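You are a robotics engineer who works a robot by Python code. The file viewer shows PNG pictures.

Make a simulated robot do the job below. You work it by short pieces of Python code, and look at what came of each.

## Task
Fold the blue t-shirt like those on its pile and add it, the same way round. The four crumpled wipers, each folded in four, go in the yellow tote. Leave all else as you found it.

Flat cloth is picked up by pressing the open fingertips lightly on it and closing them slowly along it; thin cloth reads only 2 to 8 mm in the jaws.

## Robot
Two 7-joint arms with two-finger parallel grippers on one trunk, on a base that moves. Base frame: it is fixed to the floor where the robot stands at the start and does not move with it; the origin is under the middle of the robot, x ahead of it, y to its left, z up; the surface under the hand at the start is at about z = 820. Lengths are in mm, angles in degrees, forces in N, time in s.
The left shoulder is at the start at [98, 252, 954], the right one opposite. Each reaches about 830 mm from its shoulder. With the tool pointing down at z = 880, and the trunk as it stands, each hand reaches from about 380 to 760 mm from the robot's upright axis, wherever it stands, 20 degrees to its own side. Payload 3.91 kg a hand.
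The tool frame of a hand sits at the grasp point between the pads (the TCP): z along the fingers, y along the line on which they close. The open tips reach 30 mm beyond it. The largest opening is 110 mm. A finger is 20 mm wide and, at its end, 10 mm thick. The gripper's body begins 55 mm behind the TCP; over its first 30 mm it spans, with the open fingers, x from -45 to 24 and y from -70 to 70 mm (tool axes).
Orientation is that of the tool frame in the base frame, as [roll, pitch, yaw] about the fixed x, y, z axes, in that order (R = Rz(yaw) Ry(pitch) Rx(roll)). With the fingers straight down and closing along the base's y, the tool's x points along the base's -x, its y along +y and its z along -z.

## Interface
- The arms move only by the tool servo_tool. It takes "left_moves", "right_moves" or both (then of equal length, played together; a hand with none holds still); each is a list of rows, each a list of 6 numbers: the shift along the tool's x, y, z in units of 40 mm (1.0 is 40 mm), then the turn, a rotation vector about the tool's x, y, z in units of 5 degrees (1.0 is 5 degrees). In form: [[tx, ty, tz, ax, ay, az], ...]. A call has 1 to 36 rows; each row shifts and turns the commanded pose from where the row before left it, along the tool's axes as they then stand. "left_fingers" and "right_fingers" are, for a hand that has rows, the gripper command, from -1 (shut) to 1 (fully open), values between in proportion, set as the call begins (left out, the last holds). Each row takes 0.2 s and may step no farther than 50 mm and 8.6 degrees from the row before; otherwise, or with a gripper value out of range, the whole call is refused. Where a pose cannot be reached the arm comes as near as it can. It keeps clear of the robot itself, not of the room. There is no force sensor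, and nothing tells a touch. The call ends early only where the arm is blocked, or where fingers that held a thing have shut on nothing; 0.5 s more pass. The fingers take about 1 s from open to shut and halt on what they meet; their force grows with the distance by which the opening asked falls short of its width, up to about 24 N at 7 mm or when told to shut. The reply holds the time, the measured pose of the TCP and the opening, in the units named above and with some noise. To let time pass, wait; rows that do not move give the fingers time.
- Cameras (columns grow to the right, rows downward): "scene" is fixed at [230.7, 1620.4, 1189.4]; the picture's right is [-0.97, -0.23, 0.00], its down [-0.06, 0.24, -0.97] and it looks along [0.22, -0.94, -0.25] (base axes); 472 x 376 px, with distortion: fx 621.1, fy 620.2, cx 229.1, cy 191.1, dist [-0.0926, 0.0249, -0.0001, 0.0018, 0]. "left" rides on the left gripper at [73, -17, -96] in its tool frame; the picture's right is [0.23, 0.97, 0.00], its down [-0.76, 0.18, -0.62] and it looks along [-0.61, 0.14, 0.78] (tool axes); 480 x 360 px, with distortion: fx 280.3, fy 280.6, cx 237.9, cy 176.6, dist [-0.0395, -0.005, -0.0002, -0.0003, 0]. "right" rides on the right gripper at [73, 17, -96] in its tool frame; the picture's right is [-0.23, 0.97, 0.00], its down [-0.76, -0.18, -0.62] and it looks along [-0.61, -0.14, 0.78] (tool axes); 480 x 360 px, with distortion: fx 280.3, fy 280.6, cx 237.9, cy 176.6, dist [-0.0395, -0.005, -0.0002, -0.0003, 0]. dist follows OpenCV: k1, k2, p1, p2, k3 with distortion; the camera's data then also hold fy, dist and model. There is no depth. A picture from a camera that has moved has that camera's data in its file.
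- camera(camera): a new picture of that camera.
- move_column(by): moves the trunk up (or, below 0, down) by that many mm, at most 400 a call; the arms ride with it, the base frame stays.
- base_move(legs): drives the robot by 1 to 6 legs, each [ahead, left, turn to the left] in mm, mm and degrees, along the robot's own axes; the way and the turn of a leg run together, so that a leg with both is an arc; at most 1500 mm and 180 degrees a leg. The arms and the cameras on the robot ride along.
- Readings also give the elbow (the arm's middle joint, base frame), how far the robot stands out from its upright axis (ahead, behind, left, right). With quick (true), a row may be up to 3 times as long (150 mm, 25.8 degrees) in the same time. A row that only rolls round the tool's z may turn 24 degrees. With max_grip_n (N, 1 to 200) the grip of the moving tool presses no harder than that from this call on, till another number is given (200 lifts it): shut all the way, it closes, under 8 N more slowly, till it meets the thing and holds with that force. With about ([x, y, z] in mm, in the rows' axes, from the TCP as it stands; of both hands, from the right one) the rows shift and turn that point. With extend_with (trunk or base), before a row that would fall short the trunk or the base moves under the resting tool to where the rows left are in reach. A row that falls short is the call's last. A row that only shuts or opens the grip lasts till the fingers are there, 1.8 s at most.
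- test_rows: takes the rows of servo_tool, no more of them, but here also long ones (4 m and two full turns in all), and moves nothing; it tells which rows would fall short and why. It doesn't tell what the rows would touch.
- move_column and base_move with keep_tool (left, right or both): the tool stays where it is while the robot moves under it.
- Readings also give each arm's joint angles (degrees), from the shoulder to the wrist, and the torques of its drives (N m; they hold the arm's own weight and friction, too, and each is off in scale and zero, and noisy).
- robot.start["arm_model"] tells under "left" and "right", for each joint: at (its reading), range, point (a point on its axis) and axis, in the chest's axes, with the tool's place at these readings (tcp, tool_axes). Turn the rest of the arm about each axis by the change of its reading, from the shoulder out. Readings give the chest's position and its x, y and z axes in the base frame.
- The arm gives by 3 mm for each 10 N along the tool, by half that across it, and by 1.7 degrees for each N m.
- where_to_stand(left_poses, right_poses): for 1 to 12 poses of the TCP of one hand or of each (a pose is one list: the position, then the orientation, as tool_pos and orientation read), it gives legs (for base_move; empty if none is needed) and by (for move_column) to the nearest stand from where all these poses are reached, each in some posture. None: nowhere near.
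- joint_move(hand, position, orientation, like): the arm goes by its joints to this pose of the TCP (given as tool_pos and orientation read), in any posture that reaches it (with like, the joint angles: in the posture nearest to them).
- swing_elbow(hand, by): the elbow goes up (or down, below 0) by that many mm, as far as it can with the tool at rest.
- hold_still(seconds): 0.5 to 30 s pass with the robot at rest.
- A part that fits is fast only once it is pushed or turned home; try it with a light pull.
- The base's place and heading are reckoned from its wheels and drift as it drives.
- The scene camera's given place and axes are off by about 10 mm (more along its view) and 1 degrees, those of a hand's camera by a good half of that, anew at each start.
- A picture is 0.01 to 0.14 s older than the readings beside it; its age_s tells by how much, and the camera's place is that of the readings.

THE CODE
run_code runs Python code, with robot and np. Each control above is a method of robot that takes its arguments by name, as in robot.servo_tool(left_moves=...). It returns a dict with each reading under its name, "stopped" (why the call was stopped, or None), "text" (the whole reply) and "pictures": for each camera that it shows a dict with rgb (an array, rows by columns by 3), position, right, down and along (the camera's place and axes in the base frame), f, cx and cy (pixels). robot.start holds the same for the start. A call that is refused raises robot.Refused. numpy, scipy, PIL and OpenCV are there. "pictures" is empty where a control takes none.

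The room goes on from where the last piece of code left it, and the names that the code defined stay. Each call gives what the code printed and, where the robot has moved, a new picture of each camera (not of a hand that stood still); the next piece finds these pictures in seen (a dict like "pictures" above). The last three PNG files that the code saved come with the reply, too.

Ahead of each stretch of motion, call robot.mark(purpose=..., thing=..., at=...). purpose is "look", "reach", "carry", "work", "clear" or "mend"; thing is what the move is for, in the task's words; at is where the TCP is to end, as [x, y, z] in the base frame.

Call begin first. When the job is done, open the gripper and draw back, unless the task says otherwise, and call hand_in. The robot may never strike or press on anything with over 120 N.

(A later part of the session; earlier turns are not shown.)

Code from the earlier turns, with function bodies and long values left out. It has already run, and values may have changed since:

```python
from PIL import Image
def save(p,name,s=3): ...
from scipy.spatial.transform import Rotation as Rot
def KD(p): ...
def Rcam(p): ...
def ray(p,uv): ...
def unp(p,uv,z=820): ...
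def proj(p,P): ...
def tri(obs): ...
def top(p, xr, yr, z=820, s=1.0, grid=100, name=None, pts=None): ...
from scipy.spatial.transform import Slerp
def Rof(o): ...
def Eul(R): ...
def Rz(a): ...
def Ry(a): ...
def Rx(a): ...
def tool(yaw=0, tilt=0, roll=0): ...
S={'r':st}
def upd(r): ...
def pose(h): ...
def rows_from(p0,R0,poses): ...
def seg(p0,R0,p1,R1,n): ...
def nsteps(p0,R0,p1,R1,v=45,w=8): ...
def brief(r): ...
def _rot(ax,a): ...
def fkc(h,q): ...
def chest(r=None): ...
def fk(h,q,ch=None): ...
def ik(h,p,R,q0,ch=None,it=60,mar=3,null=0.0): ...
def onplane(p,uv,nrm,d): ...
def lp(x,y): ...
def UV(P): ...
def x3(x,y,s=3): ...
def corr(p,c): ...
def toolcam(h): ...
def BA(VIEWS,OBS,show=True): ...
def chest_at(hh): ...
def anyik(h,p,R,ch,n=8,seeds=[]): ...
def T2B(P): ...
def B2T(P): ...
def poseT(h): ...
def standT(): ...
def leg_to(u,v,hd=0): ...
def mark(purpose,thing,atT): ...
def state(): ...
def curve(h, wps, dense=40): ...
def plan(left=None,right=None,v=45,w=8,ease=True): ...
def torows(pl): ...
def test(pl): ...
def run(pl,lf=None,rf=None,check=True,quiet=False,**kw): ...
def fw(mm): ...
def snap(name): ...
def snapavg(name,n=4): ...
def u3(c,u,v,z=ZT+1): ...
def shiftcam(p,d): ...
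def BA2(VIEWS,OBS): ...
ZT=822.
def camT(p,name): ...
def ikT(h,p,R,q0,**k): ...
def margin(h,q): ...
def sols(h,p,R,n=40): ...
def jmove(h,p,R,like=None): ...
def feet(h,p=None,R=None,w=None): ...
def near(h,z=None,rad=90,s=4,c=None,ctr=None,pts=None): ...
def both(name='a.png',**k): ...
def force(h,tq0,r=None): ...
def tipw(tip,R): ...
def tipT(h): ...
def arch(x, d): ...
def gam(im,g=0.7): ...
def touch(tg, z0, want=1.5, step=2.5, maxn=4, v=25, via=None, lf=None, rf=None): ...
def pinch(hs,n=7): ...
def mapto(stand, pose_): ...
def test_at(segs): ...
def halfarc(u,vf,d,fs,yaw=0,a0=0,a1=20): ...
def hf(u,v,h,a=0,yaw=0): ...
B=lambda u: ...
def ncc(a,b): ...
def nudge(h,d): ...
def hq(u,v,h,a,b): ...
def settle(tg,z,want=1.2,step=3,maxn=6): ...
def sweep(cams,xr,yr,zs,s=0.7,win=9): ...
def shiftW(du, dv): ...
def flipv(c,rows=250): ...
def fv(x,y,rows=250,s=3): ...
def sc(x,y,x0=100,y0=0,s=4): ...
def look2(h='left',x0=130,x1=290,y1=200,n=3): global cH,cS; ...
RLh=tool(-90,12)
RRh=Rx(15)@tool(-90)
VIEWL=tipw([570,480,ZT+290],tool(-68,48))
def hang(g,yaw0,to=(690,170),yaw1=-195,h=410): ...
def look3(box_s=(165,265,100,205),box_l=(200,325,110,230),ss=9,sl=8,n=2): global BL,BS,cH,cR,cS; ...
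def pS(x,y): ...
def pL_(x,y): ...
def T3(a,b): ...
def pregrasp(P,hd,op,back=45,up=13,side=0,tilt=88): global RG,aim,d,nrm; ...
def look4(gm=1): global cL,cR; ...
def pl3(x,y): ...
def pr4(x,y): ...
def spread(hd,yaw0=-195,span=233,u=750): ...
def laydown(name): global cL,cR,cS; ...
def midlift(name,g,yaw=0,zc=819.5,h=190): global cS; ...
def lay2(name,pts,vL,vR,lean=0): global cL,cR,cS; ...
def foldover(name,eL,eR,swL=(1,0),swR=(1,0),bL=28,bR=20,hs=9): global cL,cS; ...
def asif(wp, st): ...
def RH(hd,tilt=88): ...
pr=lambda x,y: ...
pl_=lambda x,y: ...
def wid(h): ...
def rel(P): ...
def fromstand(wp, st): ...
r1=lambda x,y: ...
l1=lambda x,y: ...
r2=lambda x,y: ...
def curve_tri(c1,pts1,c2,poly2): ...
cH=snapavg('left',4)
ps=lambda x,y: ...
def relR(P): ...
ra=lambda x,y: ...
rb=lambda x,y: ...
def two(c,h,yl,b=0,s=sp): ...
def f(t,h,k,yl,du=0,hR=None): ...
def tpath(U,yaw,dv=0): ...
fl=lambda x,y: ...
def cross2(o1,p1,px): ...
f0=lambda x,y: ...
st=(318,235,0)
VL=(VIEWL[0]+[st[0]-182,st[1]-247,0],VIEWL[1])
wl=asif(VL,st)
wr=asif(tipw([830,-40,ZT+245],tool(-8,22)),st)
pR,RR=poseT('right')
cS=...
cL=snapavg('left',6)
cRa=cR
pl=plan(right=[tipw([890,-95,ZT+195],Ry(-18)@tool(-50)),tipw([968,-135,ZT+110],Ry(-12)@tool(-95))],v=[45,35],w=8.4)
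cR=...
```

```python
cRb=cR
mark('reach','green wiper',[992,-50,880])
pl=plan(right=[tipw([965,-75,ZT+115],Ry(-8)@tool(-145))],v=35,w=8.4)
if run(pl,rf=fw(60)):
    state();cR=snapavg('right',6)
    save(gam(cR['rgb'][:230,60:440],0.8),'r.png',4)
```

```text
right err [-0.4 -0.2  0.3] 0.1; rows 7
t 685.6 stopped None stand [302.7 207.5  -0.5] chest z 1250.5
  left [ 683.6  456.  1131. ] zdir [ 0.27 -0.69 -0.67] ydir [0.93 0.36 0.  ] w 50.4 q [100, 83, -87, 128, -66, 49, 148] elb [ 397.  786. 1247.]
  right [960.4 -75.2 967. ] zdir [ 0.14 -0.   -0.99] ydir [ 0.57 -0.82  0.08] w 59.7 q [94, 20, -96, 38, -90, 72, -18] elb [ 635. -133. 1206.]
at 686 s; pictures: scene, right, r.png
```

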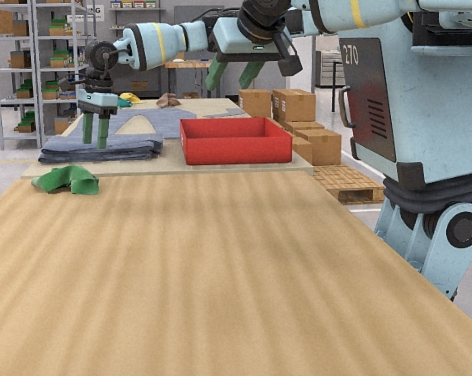

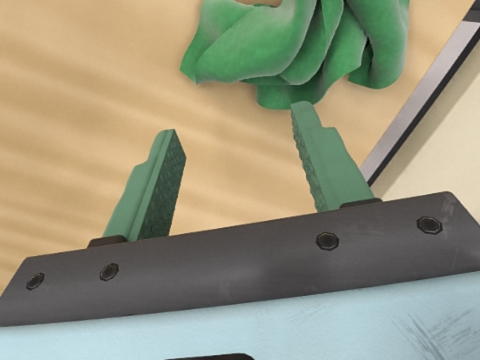

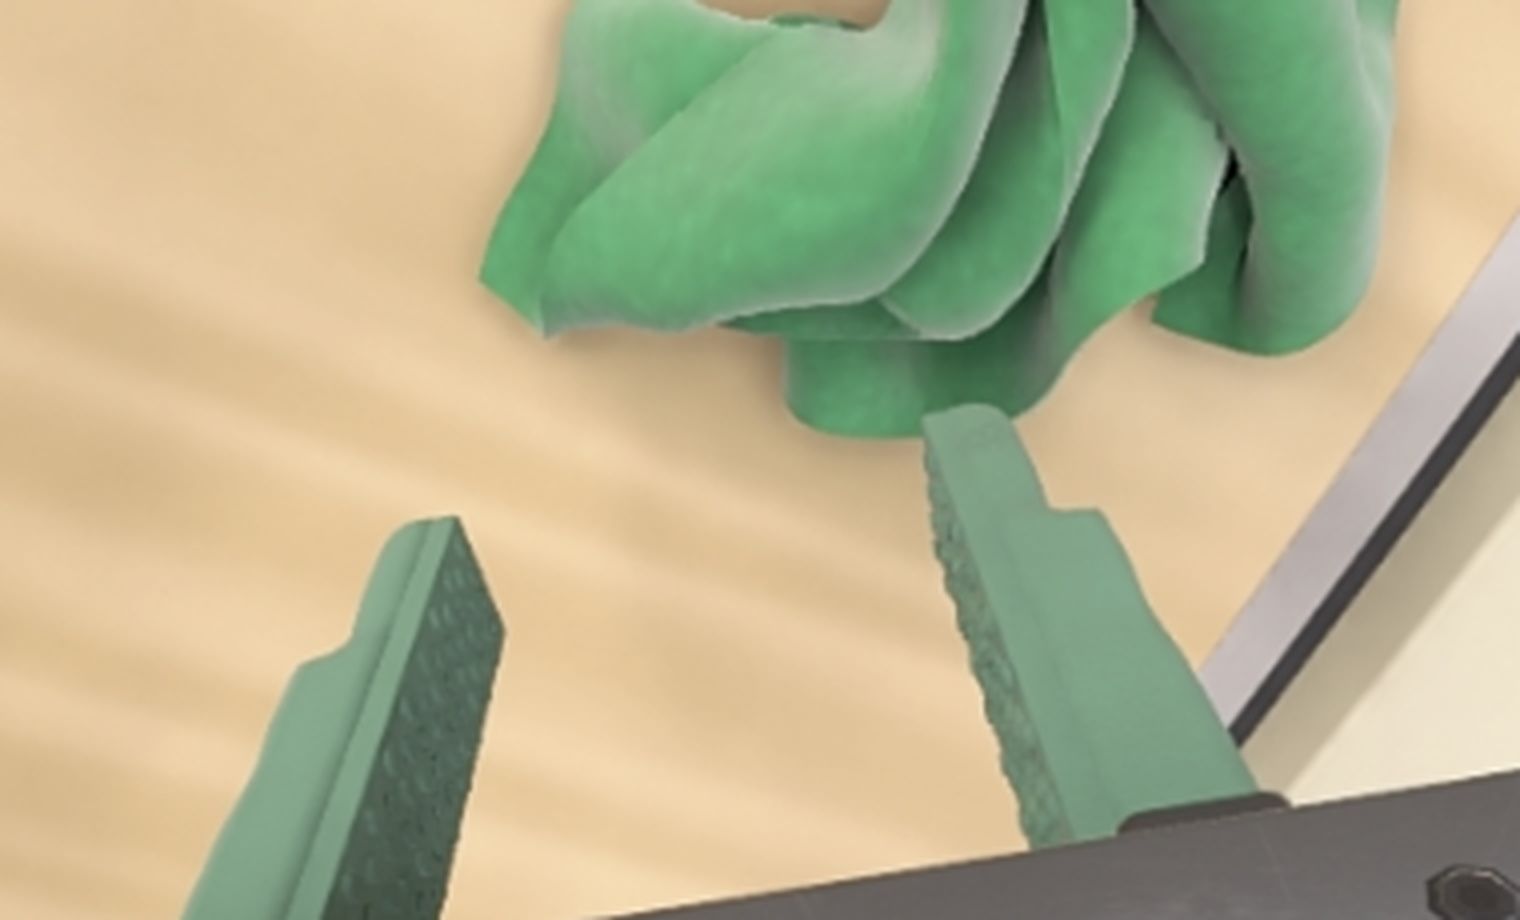

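```python
A_=lambda x,y:(479-(175+x/10-.5),359-(200+y/10-.5));C_=lambda x,y:(60+x/4-.5,y/4-.5);S_=lambda x,y:(20+x/10-.5,150+y/10-.5);L_=lambda x,y:(479-(178+x/14-.5),359-(238+y/14-.5))
for nm,o in [('far top',[(cRa,A_(178,790)),(cS,S_(530,300))]),('far top L',[(cRa,A_(178,790)),(cL,L_(440,420))]),('near top',[(cRa,A_(248,990)),(cR,C_(545,335))]),('near top S',[(cS,S_(745,293)),(cR,C_(545,335))]),('bottom near',[(cRa,A_(160,1100)),(cR,C_(480,280))]),('bottom far',[(cRa,A_(100,800)),(cS,S_(520,432))])]:
    P,e_=tri(o);print(nm,P.round(0),e_,((proj(cR,P)[0]-[60,0]+.5)*4).round(0))
print('top edge');curve_tri(cR,[C_(548,280),C_(570,220),C_(620,165),C_(680,112),C_(740,60)],cRa,[A_(*q) for q in[(250,1000),(235,920),(200,870),(178,800),(200,700),(260,590),(320,490),(378,400)]])
print('near side');curve_tri(cR,[C_(600,325),C_(690,330),C_(780,308),C_(880,290)],cRa,[A_(*q) for q in[(260,1000),(310,890),(370,760),(430,670),(500,600),(510,500)]])
```

```text
far top [1003.  -47.  852.] [array([1.7, 7.4]), array([3.4, 2.9])] [611. 107.]
far top L [1000.  -46.  851.] [array([2.2, 5.1]), array([-1.6, -2.6])] [598. 121.]
near top [959. -48. 843.] [array([-0.1,  0. ]), array([-0.2, -0.1])] [544. 335.]
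near top S [961. -49. 858.] [array([-0.6,  0.2]), array([-0.4,  2.2])] [544. 344.]
bottom near [961. -33. 826.] [array([ 0.3, -0.1]), array([0.5, 0.2])] [482. 281.]
bottom far [1013.  -35.  829.] [array([0. , 0.2]), array([0.1, 0.1])] [575.  20.]
top edge
[973. -46. 861.] 0.0
[982. -46. 847.] 0.0
[995. -52. 857.] 0.0
[1007.  -58.  856.] 0.0
[1019.  -65.  853.] 0.1
near side
[965. -58. 847.] 0.0
[974. -73. 862.] 0.0
[984. -87. 865.] 0.1
[ 995. -100.  874.] 0.0
at 686 s; pictures: none, as the robot has not moved
```

```python
g=np.array([982.,-60.]);yaw0=-222;Rg=Ry(-12)@tool(yaw0)
W_=[tipw([972,-62,ZT+85],Ry(-10)@tool(-205)),tipw([g[0]-4,g[1],ZT+50],Rg),tipw([*g,ZT+17],Rg)]
mark('reach','green wiper',W_[-1][0])
if run(plan(right=W_,v=[30,20,16],w=8.4),rf=fw(56)):
    c0=snapavg('right',2)
    pinch(['right'],200);cR=snapavg('right',2)
    save(gam(np.hstack([c0['rgb'][:240,100:380],cR['rgb'][:240,100:380]]),0.8),'r.png',3)
```

```text
NOT RUN: right hand would fall short: row 12, 13 (row 12: the arm is stretched; short by 8.0 mm and 0.0 degrees; the last pose is in reach with the trunk moved by -100.0 mm; with extend_with the robot looks for a place from which the rows are in reach)
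at 686 s; pictures: scene
```

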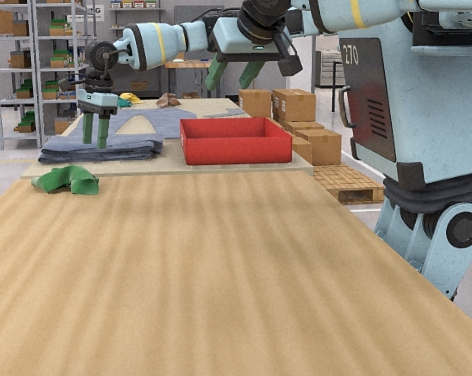

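```python
Rg=Ry(-5)@tool(yaw0,-20);print(Rg[:,2].round(2),Rg[:,1].round(2))
tp_=np.array([984.,-62,ZT+18])
W_=[tipw(tp_-Rg[:,2]*72,Ry(-6)@tool(-205,-14)),tipw(tp_-Rg[:,2]*34,Rg),tipw(tp_,Rg)]
mark('reach','green wiper',W_[-1][0])
if run(plan(right=W_,v=[30,20,16],w=8.4),rf=fw(56)):
    c0=snapavg('right',2)
    pinch(['right'],200);cR=snapavg('right',2)
    save(gam(np.hstack([c0['rgb'][:240,100:380],cR['rgb'][:240,100:380]]),0.8),'r.png',3)
```

```text
[ 0.34 -0.23 -0.91] [-0.67 -0.74 -0.06]
right err [ 0.1 -0.1  0.2] 0.4; rows 13
pinch {'right': 3.6} None 693.7
at 694 s; pictures: scene, right, r.png
```

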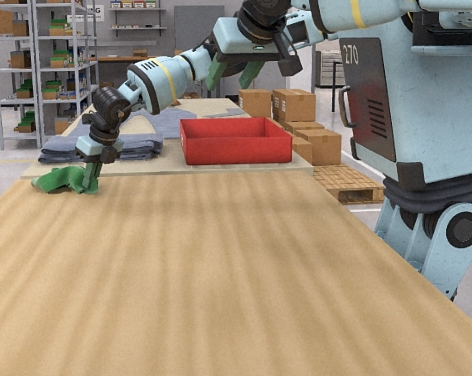

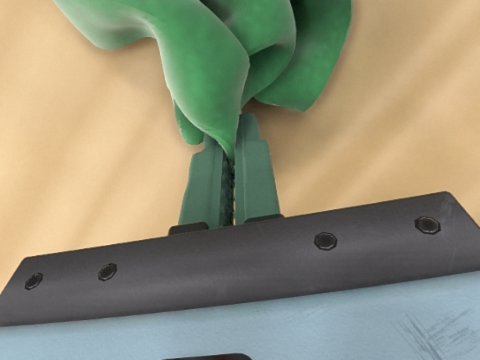

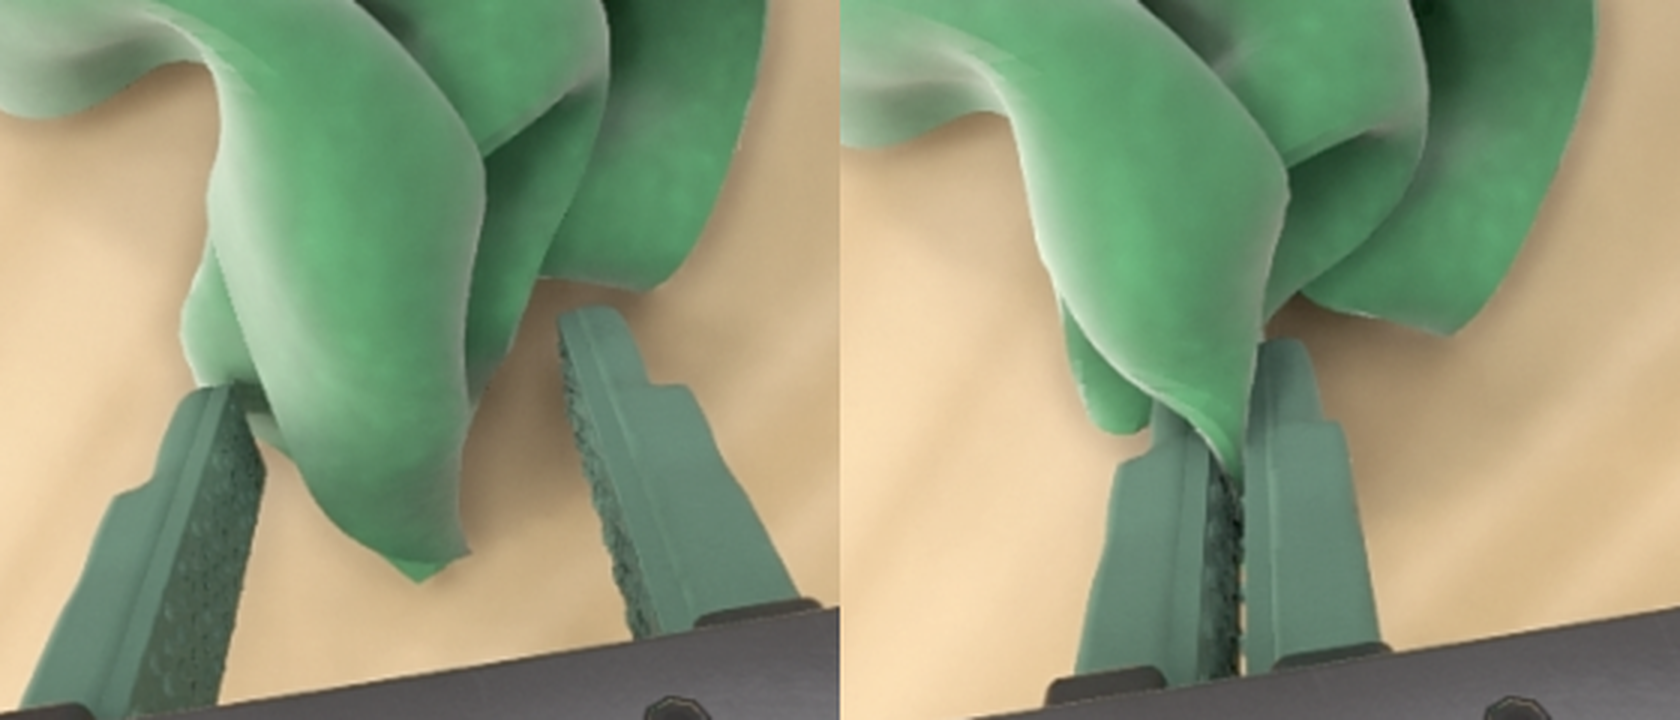

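```python
import inspect
print(state())
print(standT(), poseT('right'), tipT('right'), wid('right'))
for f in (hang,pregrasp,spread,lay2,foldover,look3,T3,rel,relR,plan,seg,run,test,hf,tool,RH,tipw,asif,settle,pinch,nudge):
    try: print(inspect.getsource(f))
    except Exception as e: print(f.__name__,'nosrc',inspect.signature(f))
```

```text
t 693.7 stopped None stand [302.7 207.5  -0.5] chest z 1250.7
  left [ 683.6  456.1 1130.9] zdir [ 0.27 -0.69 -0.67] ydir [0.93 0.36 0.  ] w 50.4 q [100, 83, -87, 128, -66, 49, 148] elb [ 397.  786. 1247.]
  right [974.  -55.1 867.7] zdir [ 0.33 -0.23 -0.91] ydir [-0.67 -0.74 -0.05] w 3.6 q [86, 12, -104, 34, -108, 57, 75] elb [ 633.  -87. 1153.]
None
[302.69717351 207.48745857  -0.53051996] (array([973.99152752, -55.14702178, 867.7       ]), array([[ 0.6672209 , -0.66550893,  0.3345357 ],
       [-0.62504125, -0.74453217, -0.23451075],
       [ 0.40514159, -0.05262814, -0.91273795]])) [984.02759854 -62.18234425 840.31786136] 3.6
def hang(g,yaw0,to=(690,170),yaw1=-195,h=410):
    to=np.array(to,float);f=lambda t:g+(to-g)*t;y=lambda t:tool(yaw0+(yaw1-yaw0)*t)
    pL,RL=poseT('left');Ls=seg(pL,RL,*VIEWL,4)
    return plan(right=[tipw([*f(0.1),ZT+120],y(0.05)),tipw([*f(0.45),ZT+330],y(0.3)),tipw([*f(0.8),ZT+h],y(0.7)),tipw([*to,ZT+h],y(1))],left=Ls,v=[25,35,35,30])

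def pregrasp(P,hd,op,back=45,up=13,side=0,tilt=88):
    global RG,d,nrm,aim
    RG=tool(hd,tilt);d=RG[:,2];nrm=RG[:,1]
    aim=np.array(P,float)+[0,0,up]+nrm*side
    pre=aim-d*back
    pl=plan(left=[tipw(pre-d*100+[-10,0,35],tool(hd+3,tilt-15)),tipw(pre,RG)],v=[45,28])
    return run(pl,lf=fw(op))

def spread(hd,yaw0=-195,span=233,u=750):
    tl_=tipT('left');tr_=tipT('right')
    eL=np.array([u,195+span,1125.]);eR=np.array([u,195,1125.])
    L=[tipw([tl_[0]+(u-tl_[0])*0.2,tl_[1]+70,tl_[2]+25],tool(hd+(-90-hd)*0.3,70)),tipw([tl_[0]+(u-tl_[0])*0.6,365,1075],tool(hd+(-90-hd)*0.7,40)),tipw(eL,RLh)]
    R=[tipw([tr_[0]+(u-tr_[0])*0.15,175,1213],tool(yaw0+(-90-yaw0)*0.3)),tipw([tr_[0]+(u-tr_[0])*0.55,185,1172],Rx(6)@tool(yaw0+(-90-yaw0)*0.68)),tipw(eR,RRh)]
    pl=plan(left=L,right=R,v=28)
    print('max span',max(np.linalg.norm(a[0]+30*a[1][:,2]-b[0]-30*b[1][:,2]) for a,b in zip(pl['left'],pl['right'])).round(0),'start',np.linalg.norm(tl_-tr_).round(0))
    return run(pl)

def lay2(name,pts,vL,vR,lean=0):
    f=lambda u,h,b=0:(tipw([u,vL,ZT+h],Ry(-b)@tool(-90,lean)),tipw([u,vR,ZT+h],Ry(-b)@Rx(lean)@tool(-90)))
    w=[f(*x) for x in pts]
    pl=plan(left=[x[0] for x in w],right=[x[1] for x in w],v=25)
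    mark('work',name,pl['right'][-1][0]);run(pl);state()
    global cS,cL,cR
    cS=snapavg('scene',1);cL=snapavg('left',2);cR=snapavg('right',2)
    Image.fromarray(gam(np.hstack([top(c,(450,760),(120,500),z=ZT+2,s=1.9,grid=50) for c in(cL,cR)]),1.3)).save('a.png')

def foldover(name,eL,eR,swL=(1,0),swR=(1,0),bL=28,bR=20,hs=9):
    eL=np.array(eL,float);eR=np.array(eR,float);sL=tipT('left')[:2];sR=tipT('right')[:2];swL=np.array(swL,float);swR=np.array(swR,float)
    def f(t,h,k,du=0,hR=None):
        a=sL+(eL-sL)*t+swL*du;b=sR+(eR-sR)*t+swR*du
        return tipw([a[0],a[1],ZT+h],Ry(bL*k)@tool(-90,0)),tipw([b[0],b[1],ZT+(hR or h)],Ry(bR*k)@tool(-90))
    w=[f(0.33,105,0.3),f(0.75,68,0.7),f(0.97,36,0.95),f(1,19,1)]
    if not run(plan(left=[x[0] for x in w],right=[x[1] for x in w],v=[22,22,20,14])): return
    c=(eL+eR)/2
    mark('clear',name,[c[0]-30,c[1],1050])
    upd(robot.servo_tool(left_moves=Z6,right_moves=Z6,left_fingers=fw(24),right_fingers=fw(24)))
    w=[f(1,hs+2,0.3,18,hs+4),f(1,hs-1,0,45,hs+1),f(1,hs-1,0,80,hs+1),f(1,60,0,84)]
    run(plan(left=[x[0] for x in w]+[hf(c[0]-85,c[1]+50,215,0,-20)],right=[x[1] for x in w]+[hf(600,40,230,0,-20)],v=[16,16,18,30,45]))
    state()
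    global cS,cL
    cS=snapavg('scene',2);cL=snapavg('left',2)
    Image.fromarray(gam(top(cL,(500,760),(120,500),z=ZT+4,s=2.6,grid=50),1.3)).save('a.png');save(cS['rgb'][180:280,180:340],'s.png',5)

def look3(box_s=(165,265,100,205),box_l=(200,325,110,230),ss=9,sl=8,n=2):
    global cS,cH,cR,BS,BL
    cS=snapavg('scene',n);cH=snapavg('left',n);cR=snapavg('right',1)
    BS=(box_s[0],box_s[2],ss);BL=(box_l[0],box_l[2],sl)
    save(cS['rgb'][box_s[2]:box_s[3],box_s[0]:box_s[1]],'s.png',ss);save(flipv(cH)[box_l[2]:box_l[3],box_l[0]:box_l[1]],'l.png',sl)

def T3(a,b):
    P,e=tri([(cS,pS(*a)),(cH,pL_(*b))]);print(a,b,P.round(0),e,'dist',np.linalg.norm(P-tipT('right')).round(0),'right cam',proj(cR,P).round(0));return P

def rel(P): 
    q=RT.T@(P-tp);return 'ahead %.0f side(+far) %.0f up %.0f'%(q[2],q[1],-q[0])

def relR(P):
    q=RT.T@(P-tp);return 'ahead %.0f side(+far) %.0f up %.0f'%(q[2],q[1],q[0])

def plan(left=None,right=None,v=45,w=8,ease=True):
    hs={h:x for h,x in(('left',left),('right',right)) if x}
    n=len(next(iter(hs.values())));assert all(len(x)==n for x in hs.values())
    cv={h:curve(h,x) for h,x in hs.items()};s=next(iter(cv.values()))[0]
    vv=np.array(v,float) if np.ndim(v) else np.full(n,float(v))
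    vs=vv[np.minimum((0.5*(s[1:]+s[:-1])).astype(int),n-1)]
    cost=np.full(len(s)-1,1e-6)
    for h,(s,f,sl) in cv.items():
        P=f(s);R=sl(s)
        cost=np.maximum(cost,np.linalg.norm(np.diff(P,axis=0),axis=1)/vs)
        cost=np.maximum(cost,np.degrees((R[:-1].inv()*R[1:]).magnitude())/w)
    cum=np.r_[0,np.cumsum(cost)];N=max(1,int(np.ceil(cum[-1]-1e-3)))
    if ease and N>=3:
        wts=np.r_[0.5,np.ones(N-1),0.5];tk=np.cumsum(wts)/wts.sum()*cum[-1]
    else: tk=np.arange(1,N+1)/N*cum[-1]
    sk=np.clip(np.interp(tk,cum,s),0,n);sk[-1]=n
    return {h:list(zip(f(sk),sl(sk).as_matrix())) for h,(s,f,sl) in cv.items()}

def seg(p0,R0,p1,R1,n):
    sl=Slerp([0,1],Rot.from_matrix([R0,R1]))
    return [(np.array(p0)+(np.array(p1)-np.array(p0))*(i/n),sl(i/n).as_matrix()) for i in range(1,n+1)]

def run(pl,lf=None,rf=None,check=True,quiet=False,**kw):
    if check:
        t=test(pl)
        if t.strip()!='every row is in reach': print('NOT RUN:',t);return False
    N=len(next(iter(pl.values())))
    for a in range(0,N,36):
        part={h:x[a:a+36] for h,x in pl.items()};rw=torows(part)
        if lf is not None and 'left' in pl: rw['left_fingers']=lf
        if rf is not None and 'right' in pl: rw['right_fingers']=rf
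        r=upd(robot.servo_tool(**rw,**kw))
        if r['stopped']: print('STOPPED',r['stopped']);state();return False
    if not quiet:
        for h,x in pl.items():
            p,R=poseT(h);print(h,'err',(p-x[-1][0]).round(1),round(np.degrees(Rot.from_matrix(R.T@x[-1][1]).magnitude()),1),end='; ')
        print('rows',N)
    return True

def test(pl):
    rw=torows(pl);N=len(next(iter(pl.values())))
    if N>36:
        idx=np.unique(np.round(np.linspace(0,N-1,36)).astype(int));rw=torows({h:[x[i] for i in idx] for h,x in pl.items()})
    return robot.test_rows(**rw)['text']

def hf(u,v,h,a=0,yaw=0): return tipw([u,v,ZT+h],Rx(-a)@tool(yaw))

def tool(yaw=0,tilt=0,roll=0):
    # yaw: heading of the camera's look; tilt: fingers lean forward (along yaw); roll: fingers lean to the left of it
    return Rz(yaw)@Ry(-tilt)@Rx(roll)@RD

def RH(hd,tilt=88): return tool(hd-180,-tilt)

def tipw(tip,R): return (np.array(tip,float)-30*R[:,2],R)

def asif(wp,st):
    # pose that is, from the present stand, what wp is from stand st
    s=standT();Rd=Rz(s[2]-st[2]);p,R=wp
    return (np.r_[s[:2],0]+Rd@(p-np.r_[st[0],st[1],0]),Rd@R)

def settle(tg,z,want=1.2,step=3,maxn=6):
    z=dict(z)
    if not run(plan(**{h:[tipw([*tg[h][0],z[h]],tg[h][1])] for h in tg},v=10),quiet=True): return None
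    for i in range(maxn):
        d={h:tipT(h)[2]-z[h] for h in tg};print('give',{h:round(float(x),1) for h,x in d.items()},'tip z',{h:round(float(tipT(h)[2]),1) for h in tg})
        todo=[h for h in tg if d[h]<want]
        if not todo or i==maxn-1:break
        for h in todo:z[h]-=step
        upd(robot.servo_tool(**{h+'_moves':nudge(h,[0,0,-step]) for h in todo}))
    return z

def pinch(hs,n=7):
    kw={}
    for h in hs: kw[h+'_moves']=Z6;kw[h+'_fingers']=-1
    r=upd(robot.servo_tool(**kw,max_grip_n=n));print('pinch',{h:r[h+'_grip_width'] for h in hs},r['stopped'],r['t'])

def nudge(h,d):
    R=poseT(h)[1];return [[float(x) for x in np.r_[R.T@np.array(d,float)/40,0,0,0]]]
at 694 s; pictures: none, as the robot has not moved
```

```python
cS=snapavg('scene',2);cL=snapavg('left',2);cR=snapavg('right',2)
save(cS['rgb'],'s.png',2);save(cL['rgb'],'l.png',2);save(cR['rgb'],'r.png',2)
print(VIEWL,RLh,RRh)
```

```text
(array([ 561.64839146,  500.67095651, 1132.07391819]), array([[-0.25066074,  0.92718385,  0.27838695],
       [ 0.62040709,  0.37460659, -0.68903188],
       [-0.74314483,  0.        , -0.66913061]])) [[-0.          1.          0.        ]
 [ 0.9781476   0.         -0.20791169]
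 [-0.20791169  0.         -0.9781476 ]] [[-0.          1.          0.        ]
 [ 0.96592583  0.          0.25881905]
 [ 0.25881905  0.         -0.96592583]]
at 694 s; pictures: s.png, l.png, r.png
```

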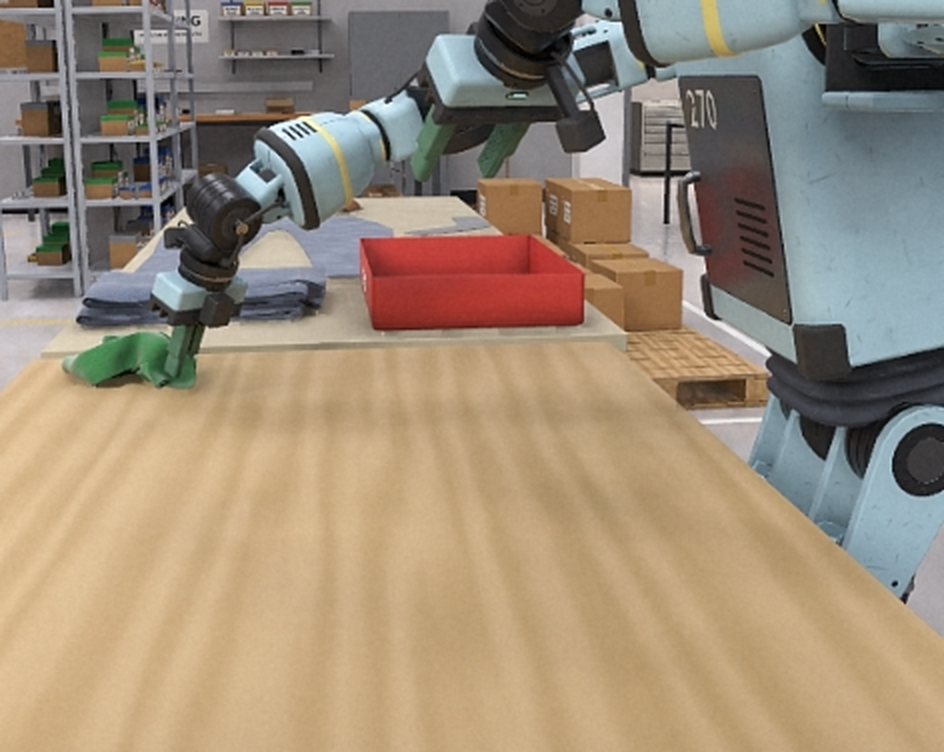

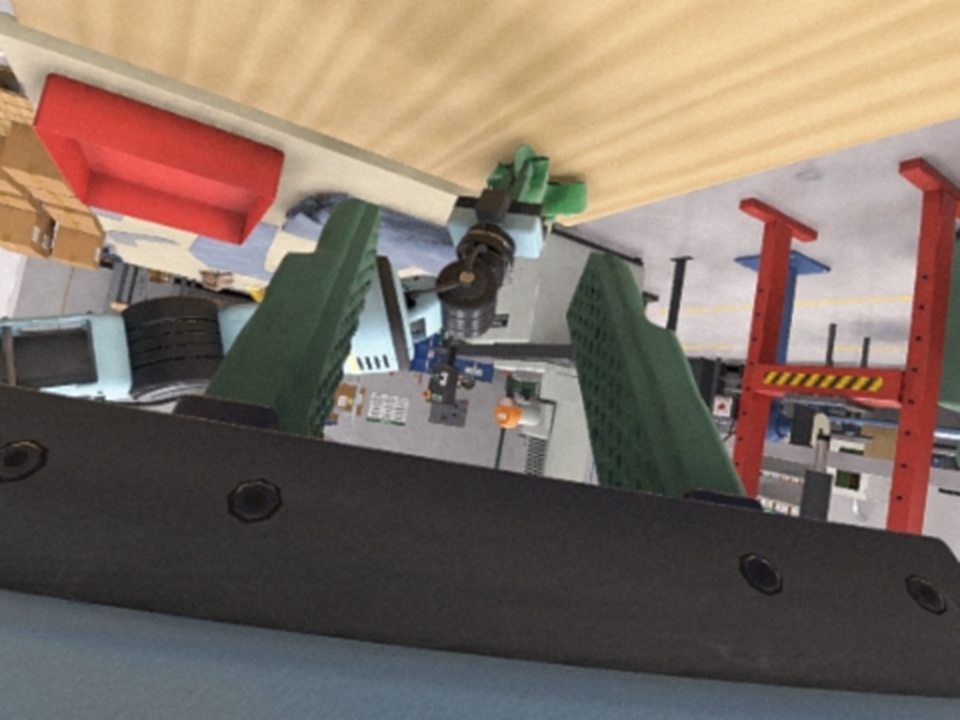

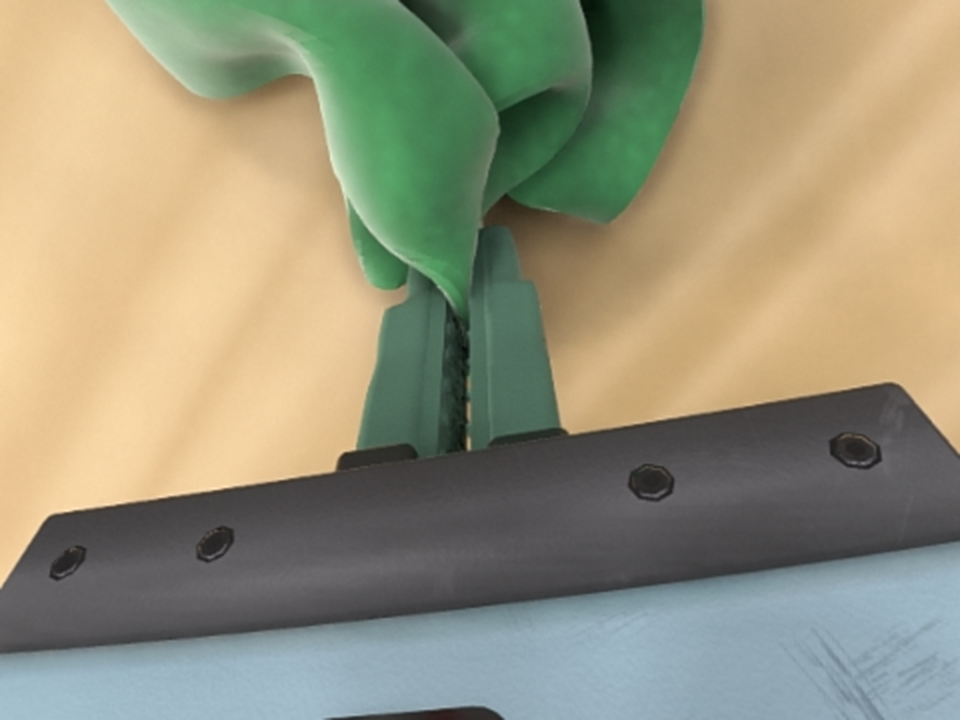

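```python
OFF=np.array([121.,-40,0])
g=tipT('right')[:2]
to=np.array([811,130.]);f=lambda t:g+(to-g)*t
Rg=poseT('right')[1];R1=tool(-195)
sl=Slerp([0,1],Rot.from_matrix([Rg,R1]));y=lambda t:sl(t).as_matrix()
pl=plan(right=[tipw([*f(0.1),ZT+120],y(0.15)),tipw([*f(0.45),ZT+330],y(0.55)),tipw([*f(0.8),ZT+410],y(0.85)),tipw([*to,ZT+410],y(1))],v=[25,35,35,30])
print(test(pl))
mark('carry','green wiper',pl['right'][-1][0])
if run(pl):
    upd(robot.hold_still(seconds=3));state()
    cS=snapavg('scene',2);cL=snapavg('left',2);cR=snapavg('right',1)
    save(cS['rgb'][40:240,60:260],'s.png',4.5);save(flipv(cL),'l.png',2.4)
```

```text
every row is in reach
right err [ 1.4 -1.6  1.6] 0.3; rows 17
t 700.8 stopped None stand [302.7 207.5  -0.5] chest z 1250.3
  left [ 683.6  456.1 1130.9] zdir [ 0.27 -0.69 -0.67] ydir [0.93 0.36 0.  ] w 50.4 q [100, 83, -87, 128, -66, 49, 148] elb [ 397.  786. 1247.]
  right [ 812.4  128.5 1263.3] zdir [-0.  0. -1.] ydir [-0.26 -0.96 -0.  ] w 3.6 q [123, 14, -89, 68, -72, 103, 71] elb [ 621. -100. 1372.]
at 702 s; pictures: scene, right, s.png, l.png
```

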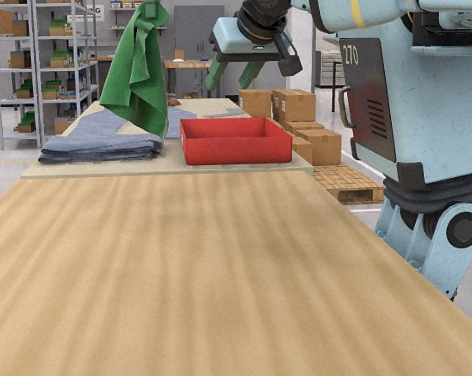

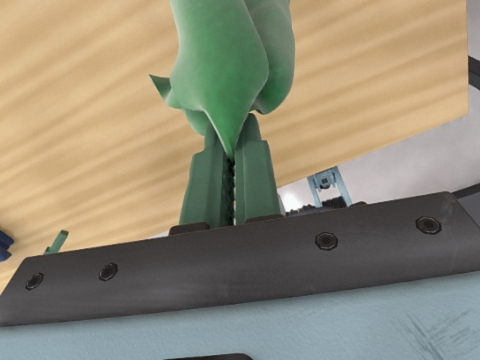

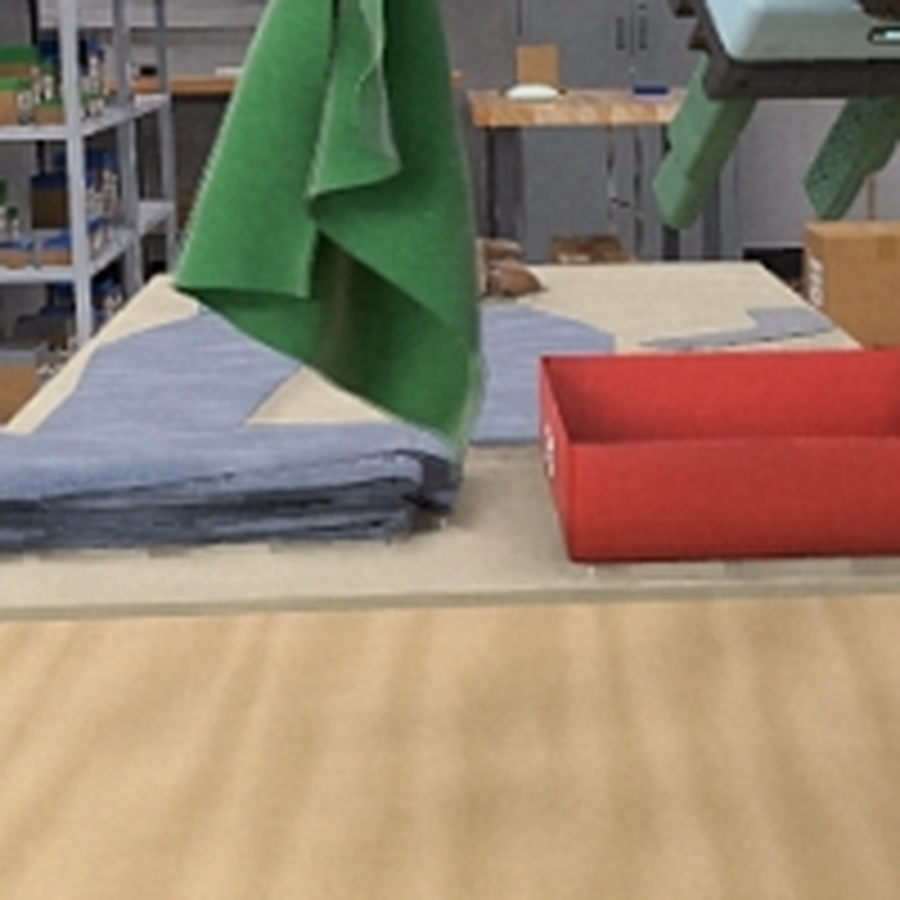

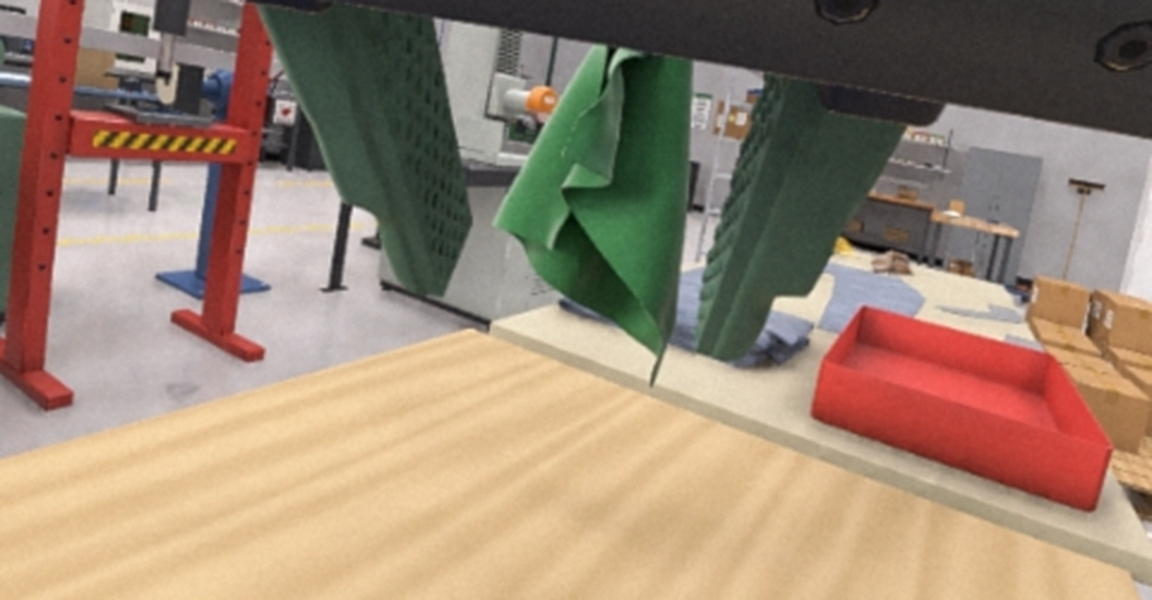

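```python
look3(box_s=(85,190,0,150),box_l=(195,305,10,170),ss=7,sl=6.5,n=5)
save(cR['rgb'][:200,130:330],'r.png',4)
```

```text
at 702 s; pictures: s.png, l.png, r.png
```

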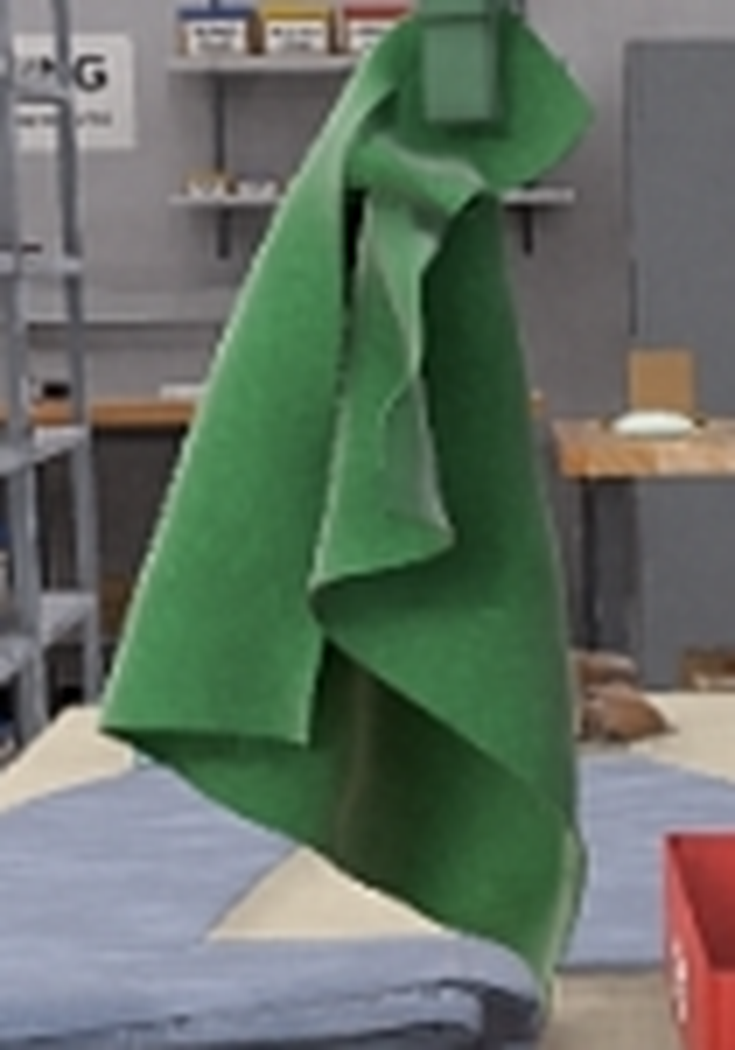

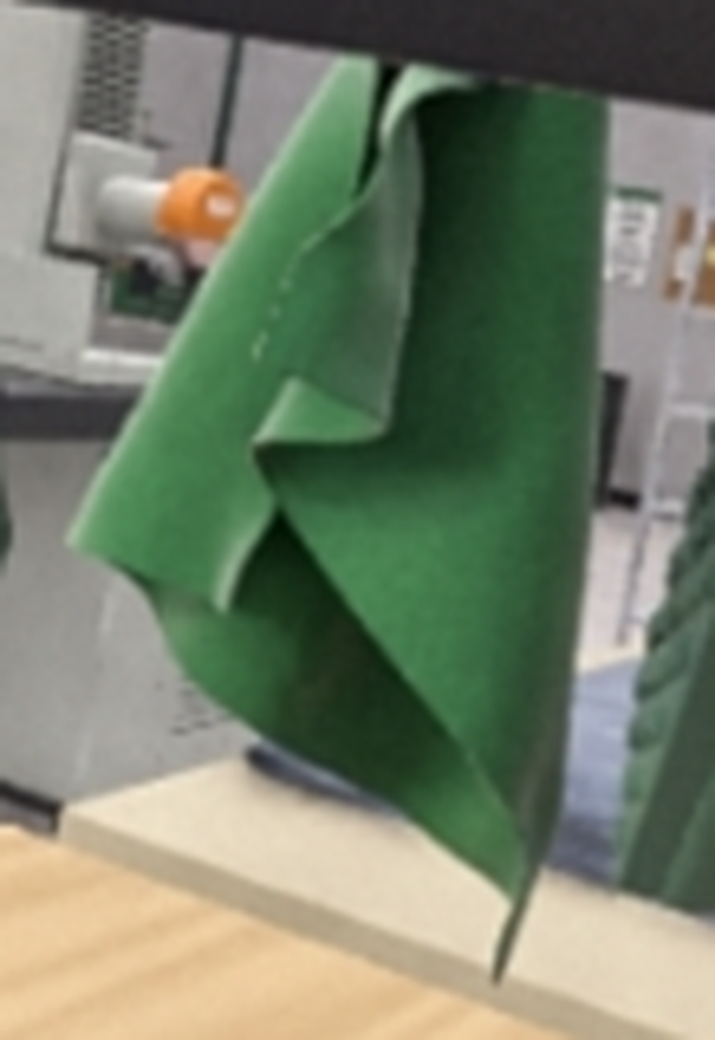

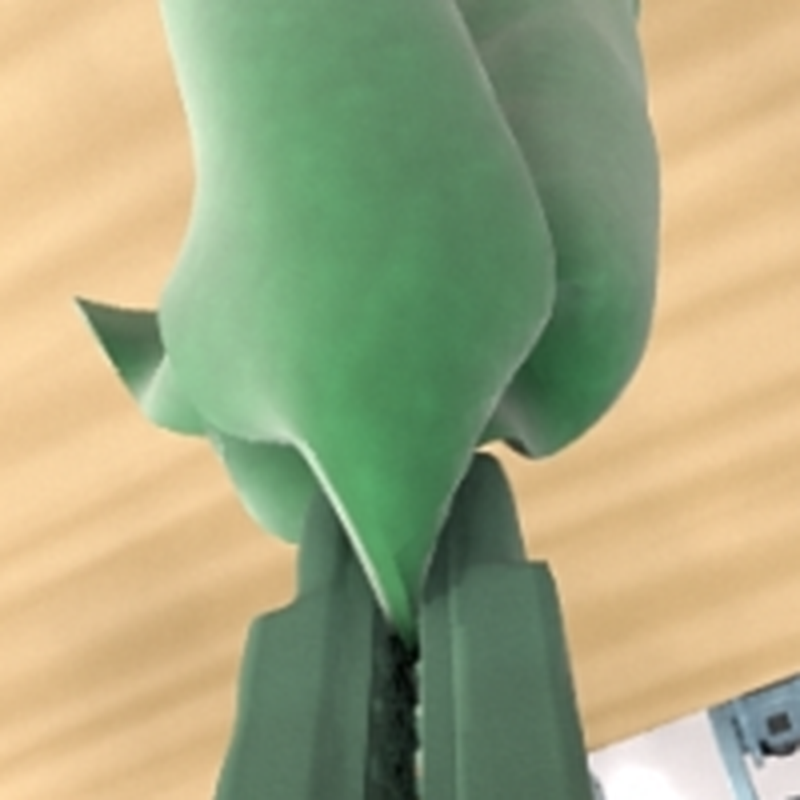

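```python
print(tipT('right'))
P1=T3((305,742),(228,608));P1u=T3((328,630),(278,508));W=T3((103,728),(68,545))
P2=T3((380,470),(258,355));P2u=T3((420,365),(365,195));P2b=T3((450,545),(388,432));P2c=T3((310,595),(254,447))
P3=T3((545,1022),(497,985));P3a=T3((572,830),(525,880))
print(cH['position'],cS['position'],cR['position'])
pr=(130+78/4,297/4)
print(tri([(cS,pS(380,470)),(cH,pL_(258,355)),(cR,pr)]))
```

```text
[ 812.38915449  128.56810026 1233.30022846]
(305, 742) (228, 608) [ 859.  155. 1055.] [array([-0. , -0.1]), array([ 0. , -0.2])] dist 186.0 right cam [[189.  15.]]
(328, 630) (278, 508) [ 851.  154. 1085.] [array([0.2, 0.9]), array([-0.1,  1.1])] dist 155.0 right cam [[190.  28.]]
(103, 728) (68, 545) [ 918.  146. 1058.] [array([0.1, 0.4]), array([-0. ,  0.5])] dist 205.0 right cam [[158. -57.]]
Traceback (most recent call last):
  File "code84", line 11, in T3
    P,e=tri([(cS,pS(*a)),(cH,pL_(*b))]);print(a,b,P.round(0),e,'dist',np.linalg.norm(P-tipT('right')).round(0),'right cam',proj(cR,P).round(0));return P
                                                                                       ~~~~^^^^^^^^^
  File "code23", line 3, in tipT
    def tipT(h): p,R=poseT(h);return p+30*R[:,2]
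                     ~~~~~^^^
  File "code12", line 7, in poseT
    p,R=pose(h);return B2T(p),Rz(-W['th'])@R
                       ~~~^^^
  File "code12", line 5, in B2T
    def B2T(P): return (np.array(P,float)-W['t'])@Rz(W['th'])
                                          ~^^^^^
IndexError: only integers, slices (`:`), ellipsis (`...`), numpy.newaxis (`None`) and integer or boolean arrays are valid indices
at 702 s; pictures: none, as the robot has not moved
```

```python
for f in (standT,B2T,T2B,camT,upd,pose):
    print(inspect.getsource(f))
r=robot.camera(camera='scene');p=r['pictures']['scene']
print({k:v for k,v in p.items() if k!='rgb'});print({k:v for k,v in cS.items() if k!='rgb'})
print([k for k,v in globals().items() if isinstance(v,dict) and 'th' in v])
```

```text
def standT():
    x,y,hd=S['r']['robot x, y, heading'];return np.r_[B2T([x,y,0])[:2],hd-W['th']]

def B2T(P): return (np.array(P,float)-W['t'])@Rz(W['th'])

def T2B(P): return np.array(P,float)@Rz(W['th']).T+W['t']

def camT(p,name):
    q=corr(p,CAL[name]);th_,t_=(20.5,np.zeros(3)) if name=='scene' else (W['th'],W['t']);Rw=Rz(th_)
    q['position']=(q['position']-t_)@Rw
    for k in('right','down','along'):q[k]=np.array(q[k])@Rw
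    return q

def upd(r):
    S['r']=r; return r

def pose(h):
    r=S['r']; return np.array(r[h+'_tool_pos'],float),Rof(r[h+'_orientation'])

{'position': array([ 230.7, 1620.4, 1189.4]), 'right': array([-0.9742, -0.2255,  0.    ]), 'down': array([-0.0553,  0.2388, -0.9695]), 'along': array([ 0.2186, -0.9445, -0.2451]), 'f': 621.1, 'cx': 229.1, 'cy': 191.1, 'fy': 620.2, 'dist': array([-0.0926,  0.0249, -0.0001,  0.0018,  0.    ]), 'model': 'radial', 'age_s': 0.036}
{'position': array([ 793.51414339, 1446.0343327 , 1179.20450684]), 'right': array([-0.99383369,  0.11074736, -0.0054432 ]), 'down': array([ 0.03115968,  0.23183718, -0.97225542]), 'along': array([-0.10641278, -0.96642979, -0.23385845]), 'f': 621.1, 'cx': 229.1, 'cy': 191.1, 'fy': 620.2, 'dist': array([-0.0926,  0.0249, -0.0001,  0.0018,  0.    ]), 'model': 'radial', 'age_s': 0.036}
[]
at 702 s; pictures: none, as the robot has not moved
```

```python
Wg=W.copy()
x,y,hd=S['r']['robot x, y, heading'];print(x,y,hd)
th=hd+0.53051996
p,R=pose('right');tipB=p+30*R[:,2]
t1=tipB-Rz(th)@np.array([812.38915449,128.56810026,1233.30022846]);t2=np.array([x,y,0])-Rz(th)@np.array([302.69717351,207.48745857,0])
print(th,t1,t2)
W={'th':th,'t':t2}
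print(standT(),tipT('right'));c=snap('left');print(c['position'],cH['position'])
```

```text
210.9 304.5 19.7
20.23051996 [-1.37470877  5.1405633   0.        ] [-1.37470879  5.14056333  0.        ]
[302.69717351 207.48745857  -0.53051996] [ 812.38915449  128.56810023 1233.30022846]
[ 628.44274913  557.97149768 1144.32090397] [ 628.4427491   557.9714977  1144.32090397]
at 702 s; pictures: none, as the robot has not moved
```

```python
P1=T3((305,742),(228,608));P1u=T3((328,630),(278,508));Pw=T3((103,728),(68,545))
P2=T3((380,470),(258,355));P2u=T3((420,365),(365,195));P2b=T3((450,545),(388,432));P2c=T3((310,595),(254,447))
P3=T3((545,1022),(497,985));P3a=T3((572,830),(525,880))
print(cH['position'],cS['position'],cR['position'])
pr=(130+78/4,297/4)
print(tri([(cS,pS(380,470)),(cH,pL_(258,355)),(cR,pr)]))
save(cR['rgb'],'r.png',2.2)
```

```text
(305, 742) (228, 608) [ 859.  155. 1055.] [array([-0. , -0.1]), array([ 0. , -0.2])] dist 186.0 right cam [[189.  15.]]
(328, 630) (278, 508) [ 851.  154. 1085.] [array([0.2, 0.9]), array([-0.1,  1.1])] dist 155.0 right cam [[190.  28.]]
(103, 728) (68, 545) [ 918.  146. 1058.] [array([0.1, 0.4]), array([-0. ,  0.5])] dist 205.0 right cam [[158. -57.]]
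(380, 470) (258, 355) [ 833.  209. 1129.] [array([0.2, 2.9]), array([-0.6,  3.9])] dist 133.0 right cam [[142.  92.]]
(420, 365) (365, 195) [ 821.  194. 1163.] [array([-0. ,  0.1]), array([-0. ,  0.1])] dist 96.0 right cam [[155. 113.]]
(450, 545) (388, 432) [ 815.  174. 1111.] [array([0. , 0.4]), array([-0.1,  0.6])] dist 130.0 right cam [[190.  84.]]
(310, 595) (254, 447) [ 856.  163. 1098.] [array([-0. , -0.1]), array([ 0. , -0.1])] dist 146.0 right cam [[176.  32.]]
(545, 1022) (497, 985) [791.  88. 959.] [array([-0.1, -0.2]), array([-0.1, -0.3])] dist 278.0 right cam [[271.  27.]]
(572, 830) (525, 880) [ 776.  140. 1016.] [array([2.5, 4. ]), array([1.6, 6.2])] dist 220.0 right cam [[241.  70.]]
[ 628.4427491   557.9714977  1144.32090397] [ 793.51414339 1446.0343327  1179.20450684] [ 876.04552809   92.23163394 1363.58782783]
(array([ 838.25163847,  195.14248656, 1128.21476325]), [array([-2.4,  3.2]), array([-1.9,  3.3]), array([1.5, 4.4])])
at 702 s; pictures: r.png
```

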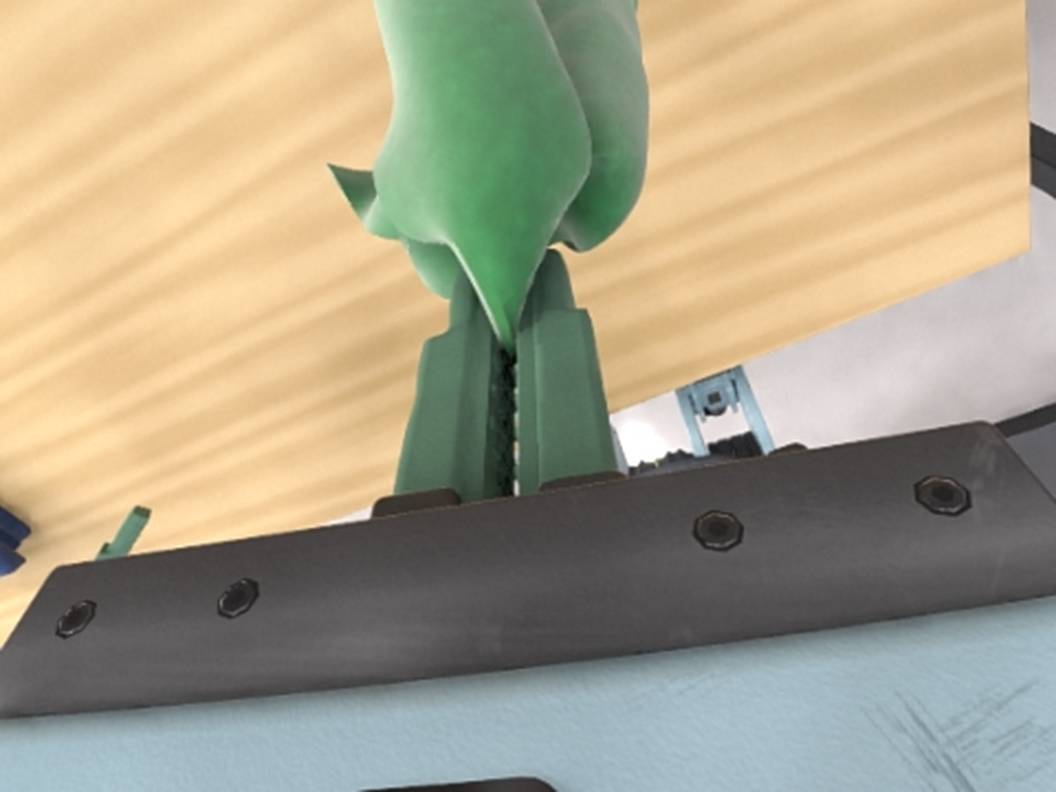

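```python
tr=tipT('right');P2=np.array([838,200,1122.])
dy=50
P2n=tr+Rz(dy)@(P2-tr);hd=-127+dy;print(P2n)
RG=tool(hd,88);d=RG[:,2];pre=P2n+[0,0,13]-d*65
tl=tipT('left');print(tl,pre)
mid=0.5*(tl+pre)+np.array([-8,0,8])
pl=plan(left=[tipw(mid,tool(-72,68)),tipw(pre,RG)],right=[tipw(tr,tool(-195+dy*0.6)),tipw(tr,tool(-195+dy))],v=[30,22],w=6)
print(test(pl))
mark('reach','green wiper',pl['left'][-1][0])
if run(pl,lf=fw(40)):
    upd(robot.hold_still(seconds=2.5));state()
    look3(box_s=(85,210,0,150),box_l=(130,350,10,230),ss=7,sl=4.5,n=3)
    save(cR['rgb'][:200,110:330],'r.png',4)
```

```text
[ 774.13147878  194.10268622 1122.        ]
[ 691.64683327  435.37793627 1110.78747713] [ 759.51856746  257.39815904 1137.26846729]
every row is in reach
left err [-0.2  0.5 -0.3] 0.3; right err [ 0.3 -0.2 -0.2] 0.4; rows 11
t 706.9 stopped None stand [302.7 207.5  -0.5] chest z 1250.5
  left [ 752.5  287.2 1138. ] zdir [ 0.23 -0.97 -0.04] ydir [ 0.97  0.23 -0.  ] w 40.5 q [67, 54, -66, 114, -35, 22, 106] elb [ 514.  710. 1134.]
  right [ 812.5  128.3 1263.1] zdir [ 0.  0. -1.] ydir [ 0.58 -0.82 -0.  ] w 3.6 q [123, 14, -89, 68, -72, 104, 20] elb [ 621. -100. 1370.]
at 707 s; pictures: scene, right, left, s.png, l.png, r.png
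```

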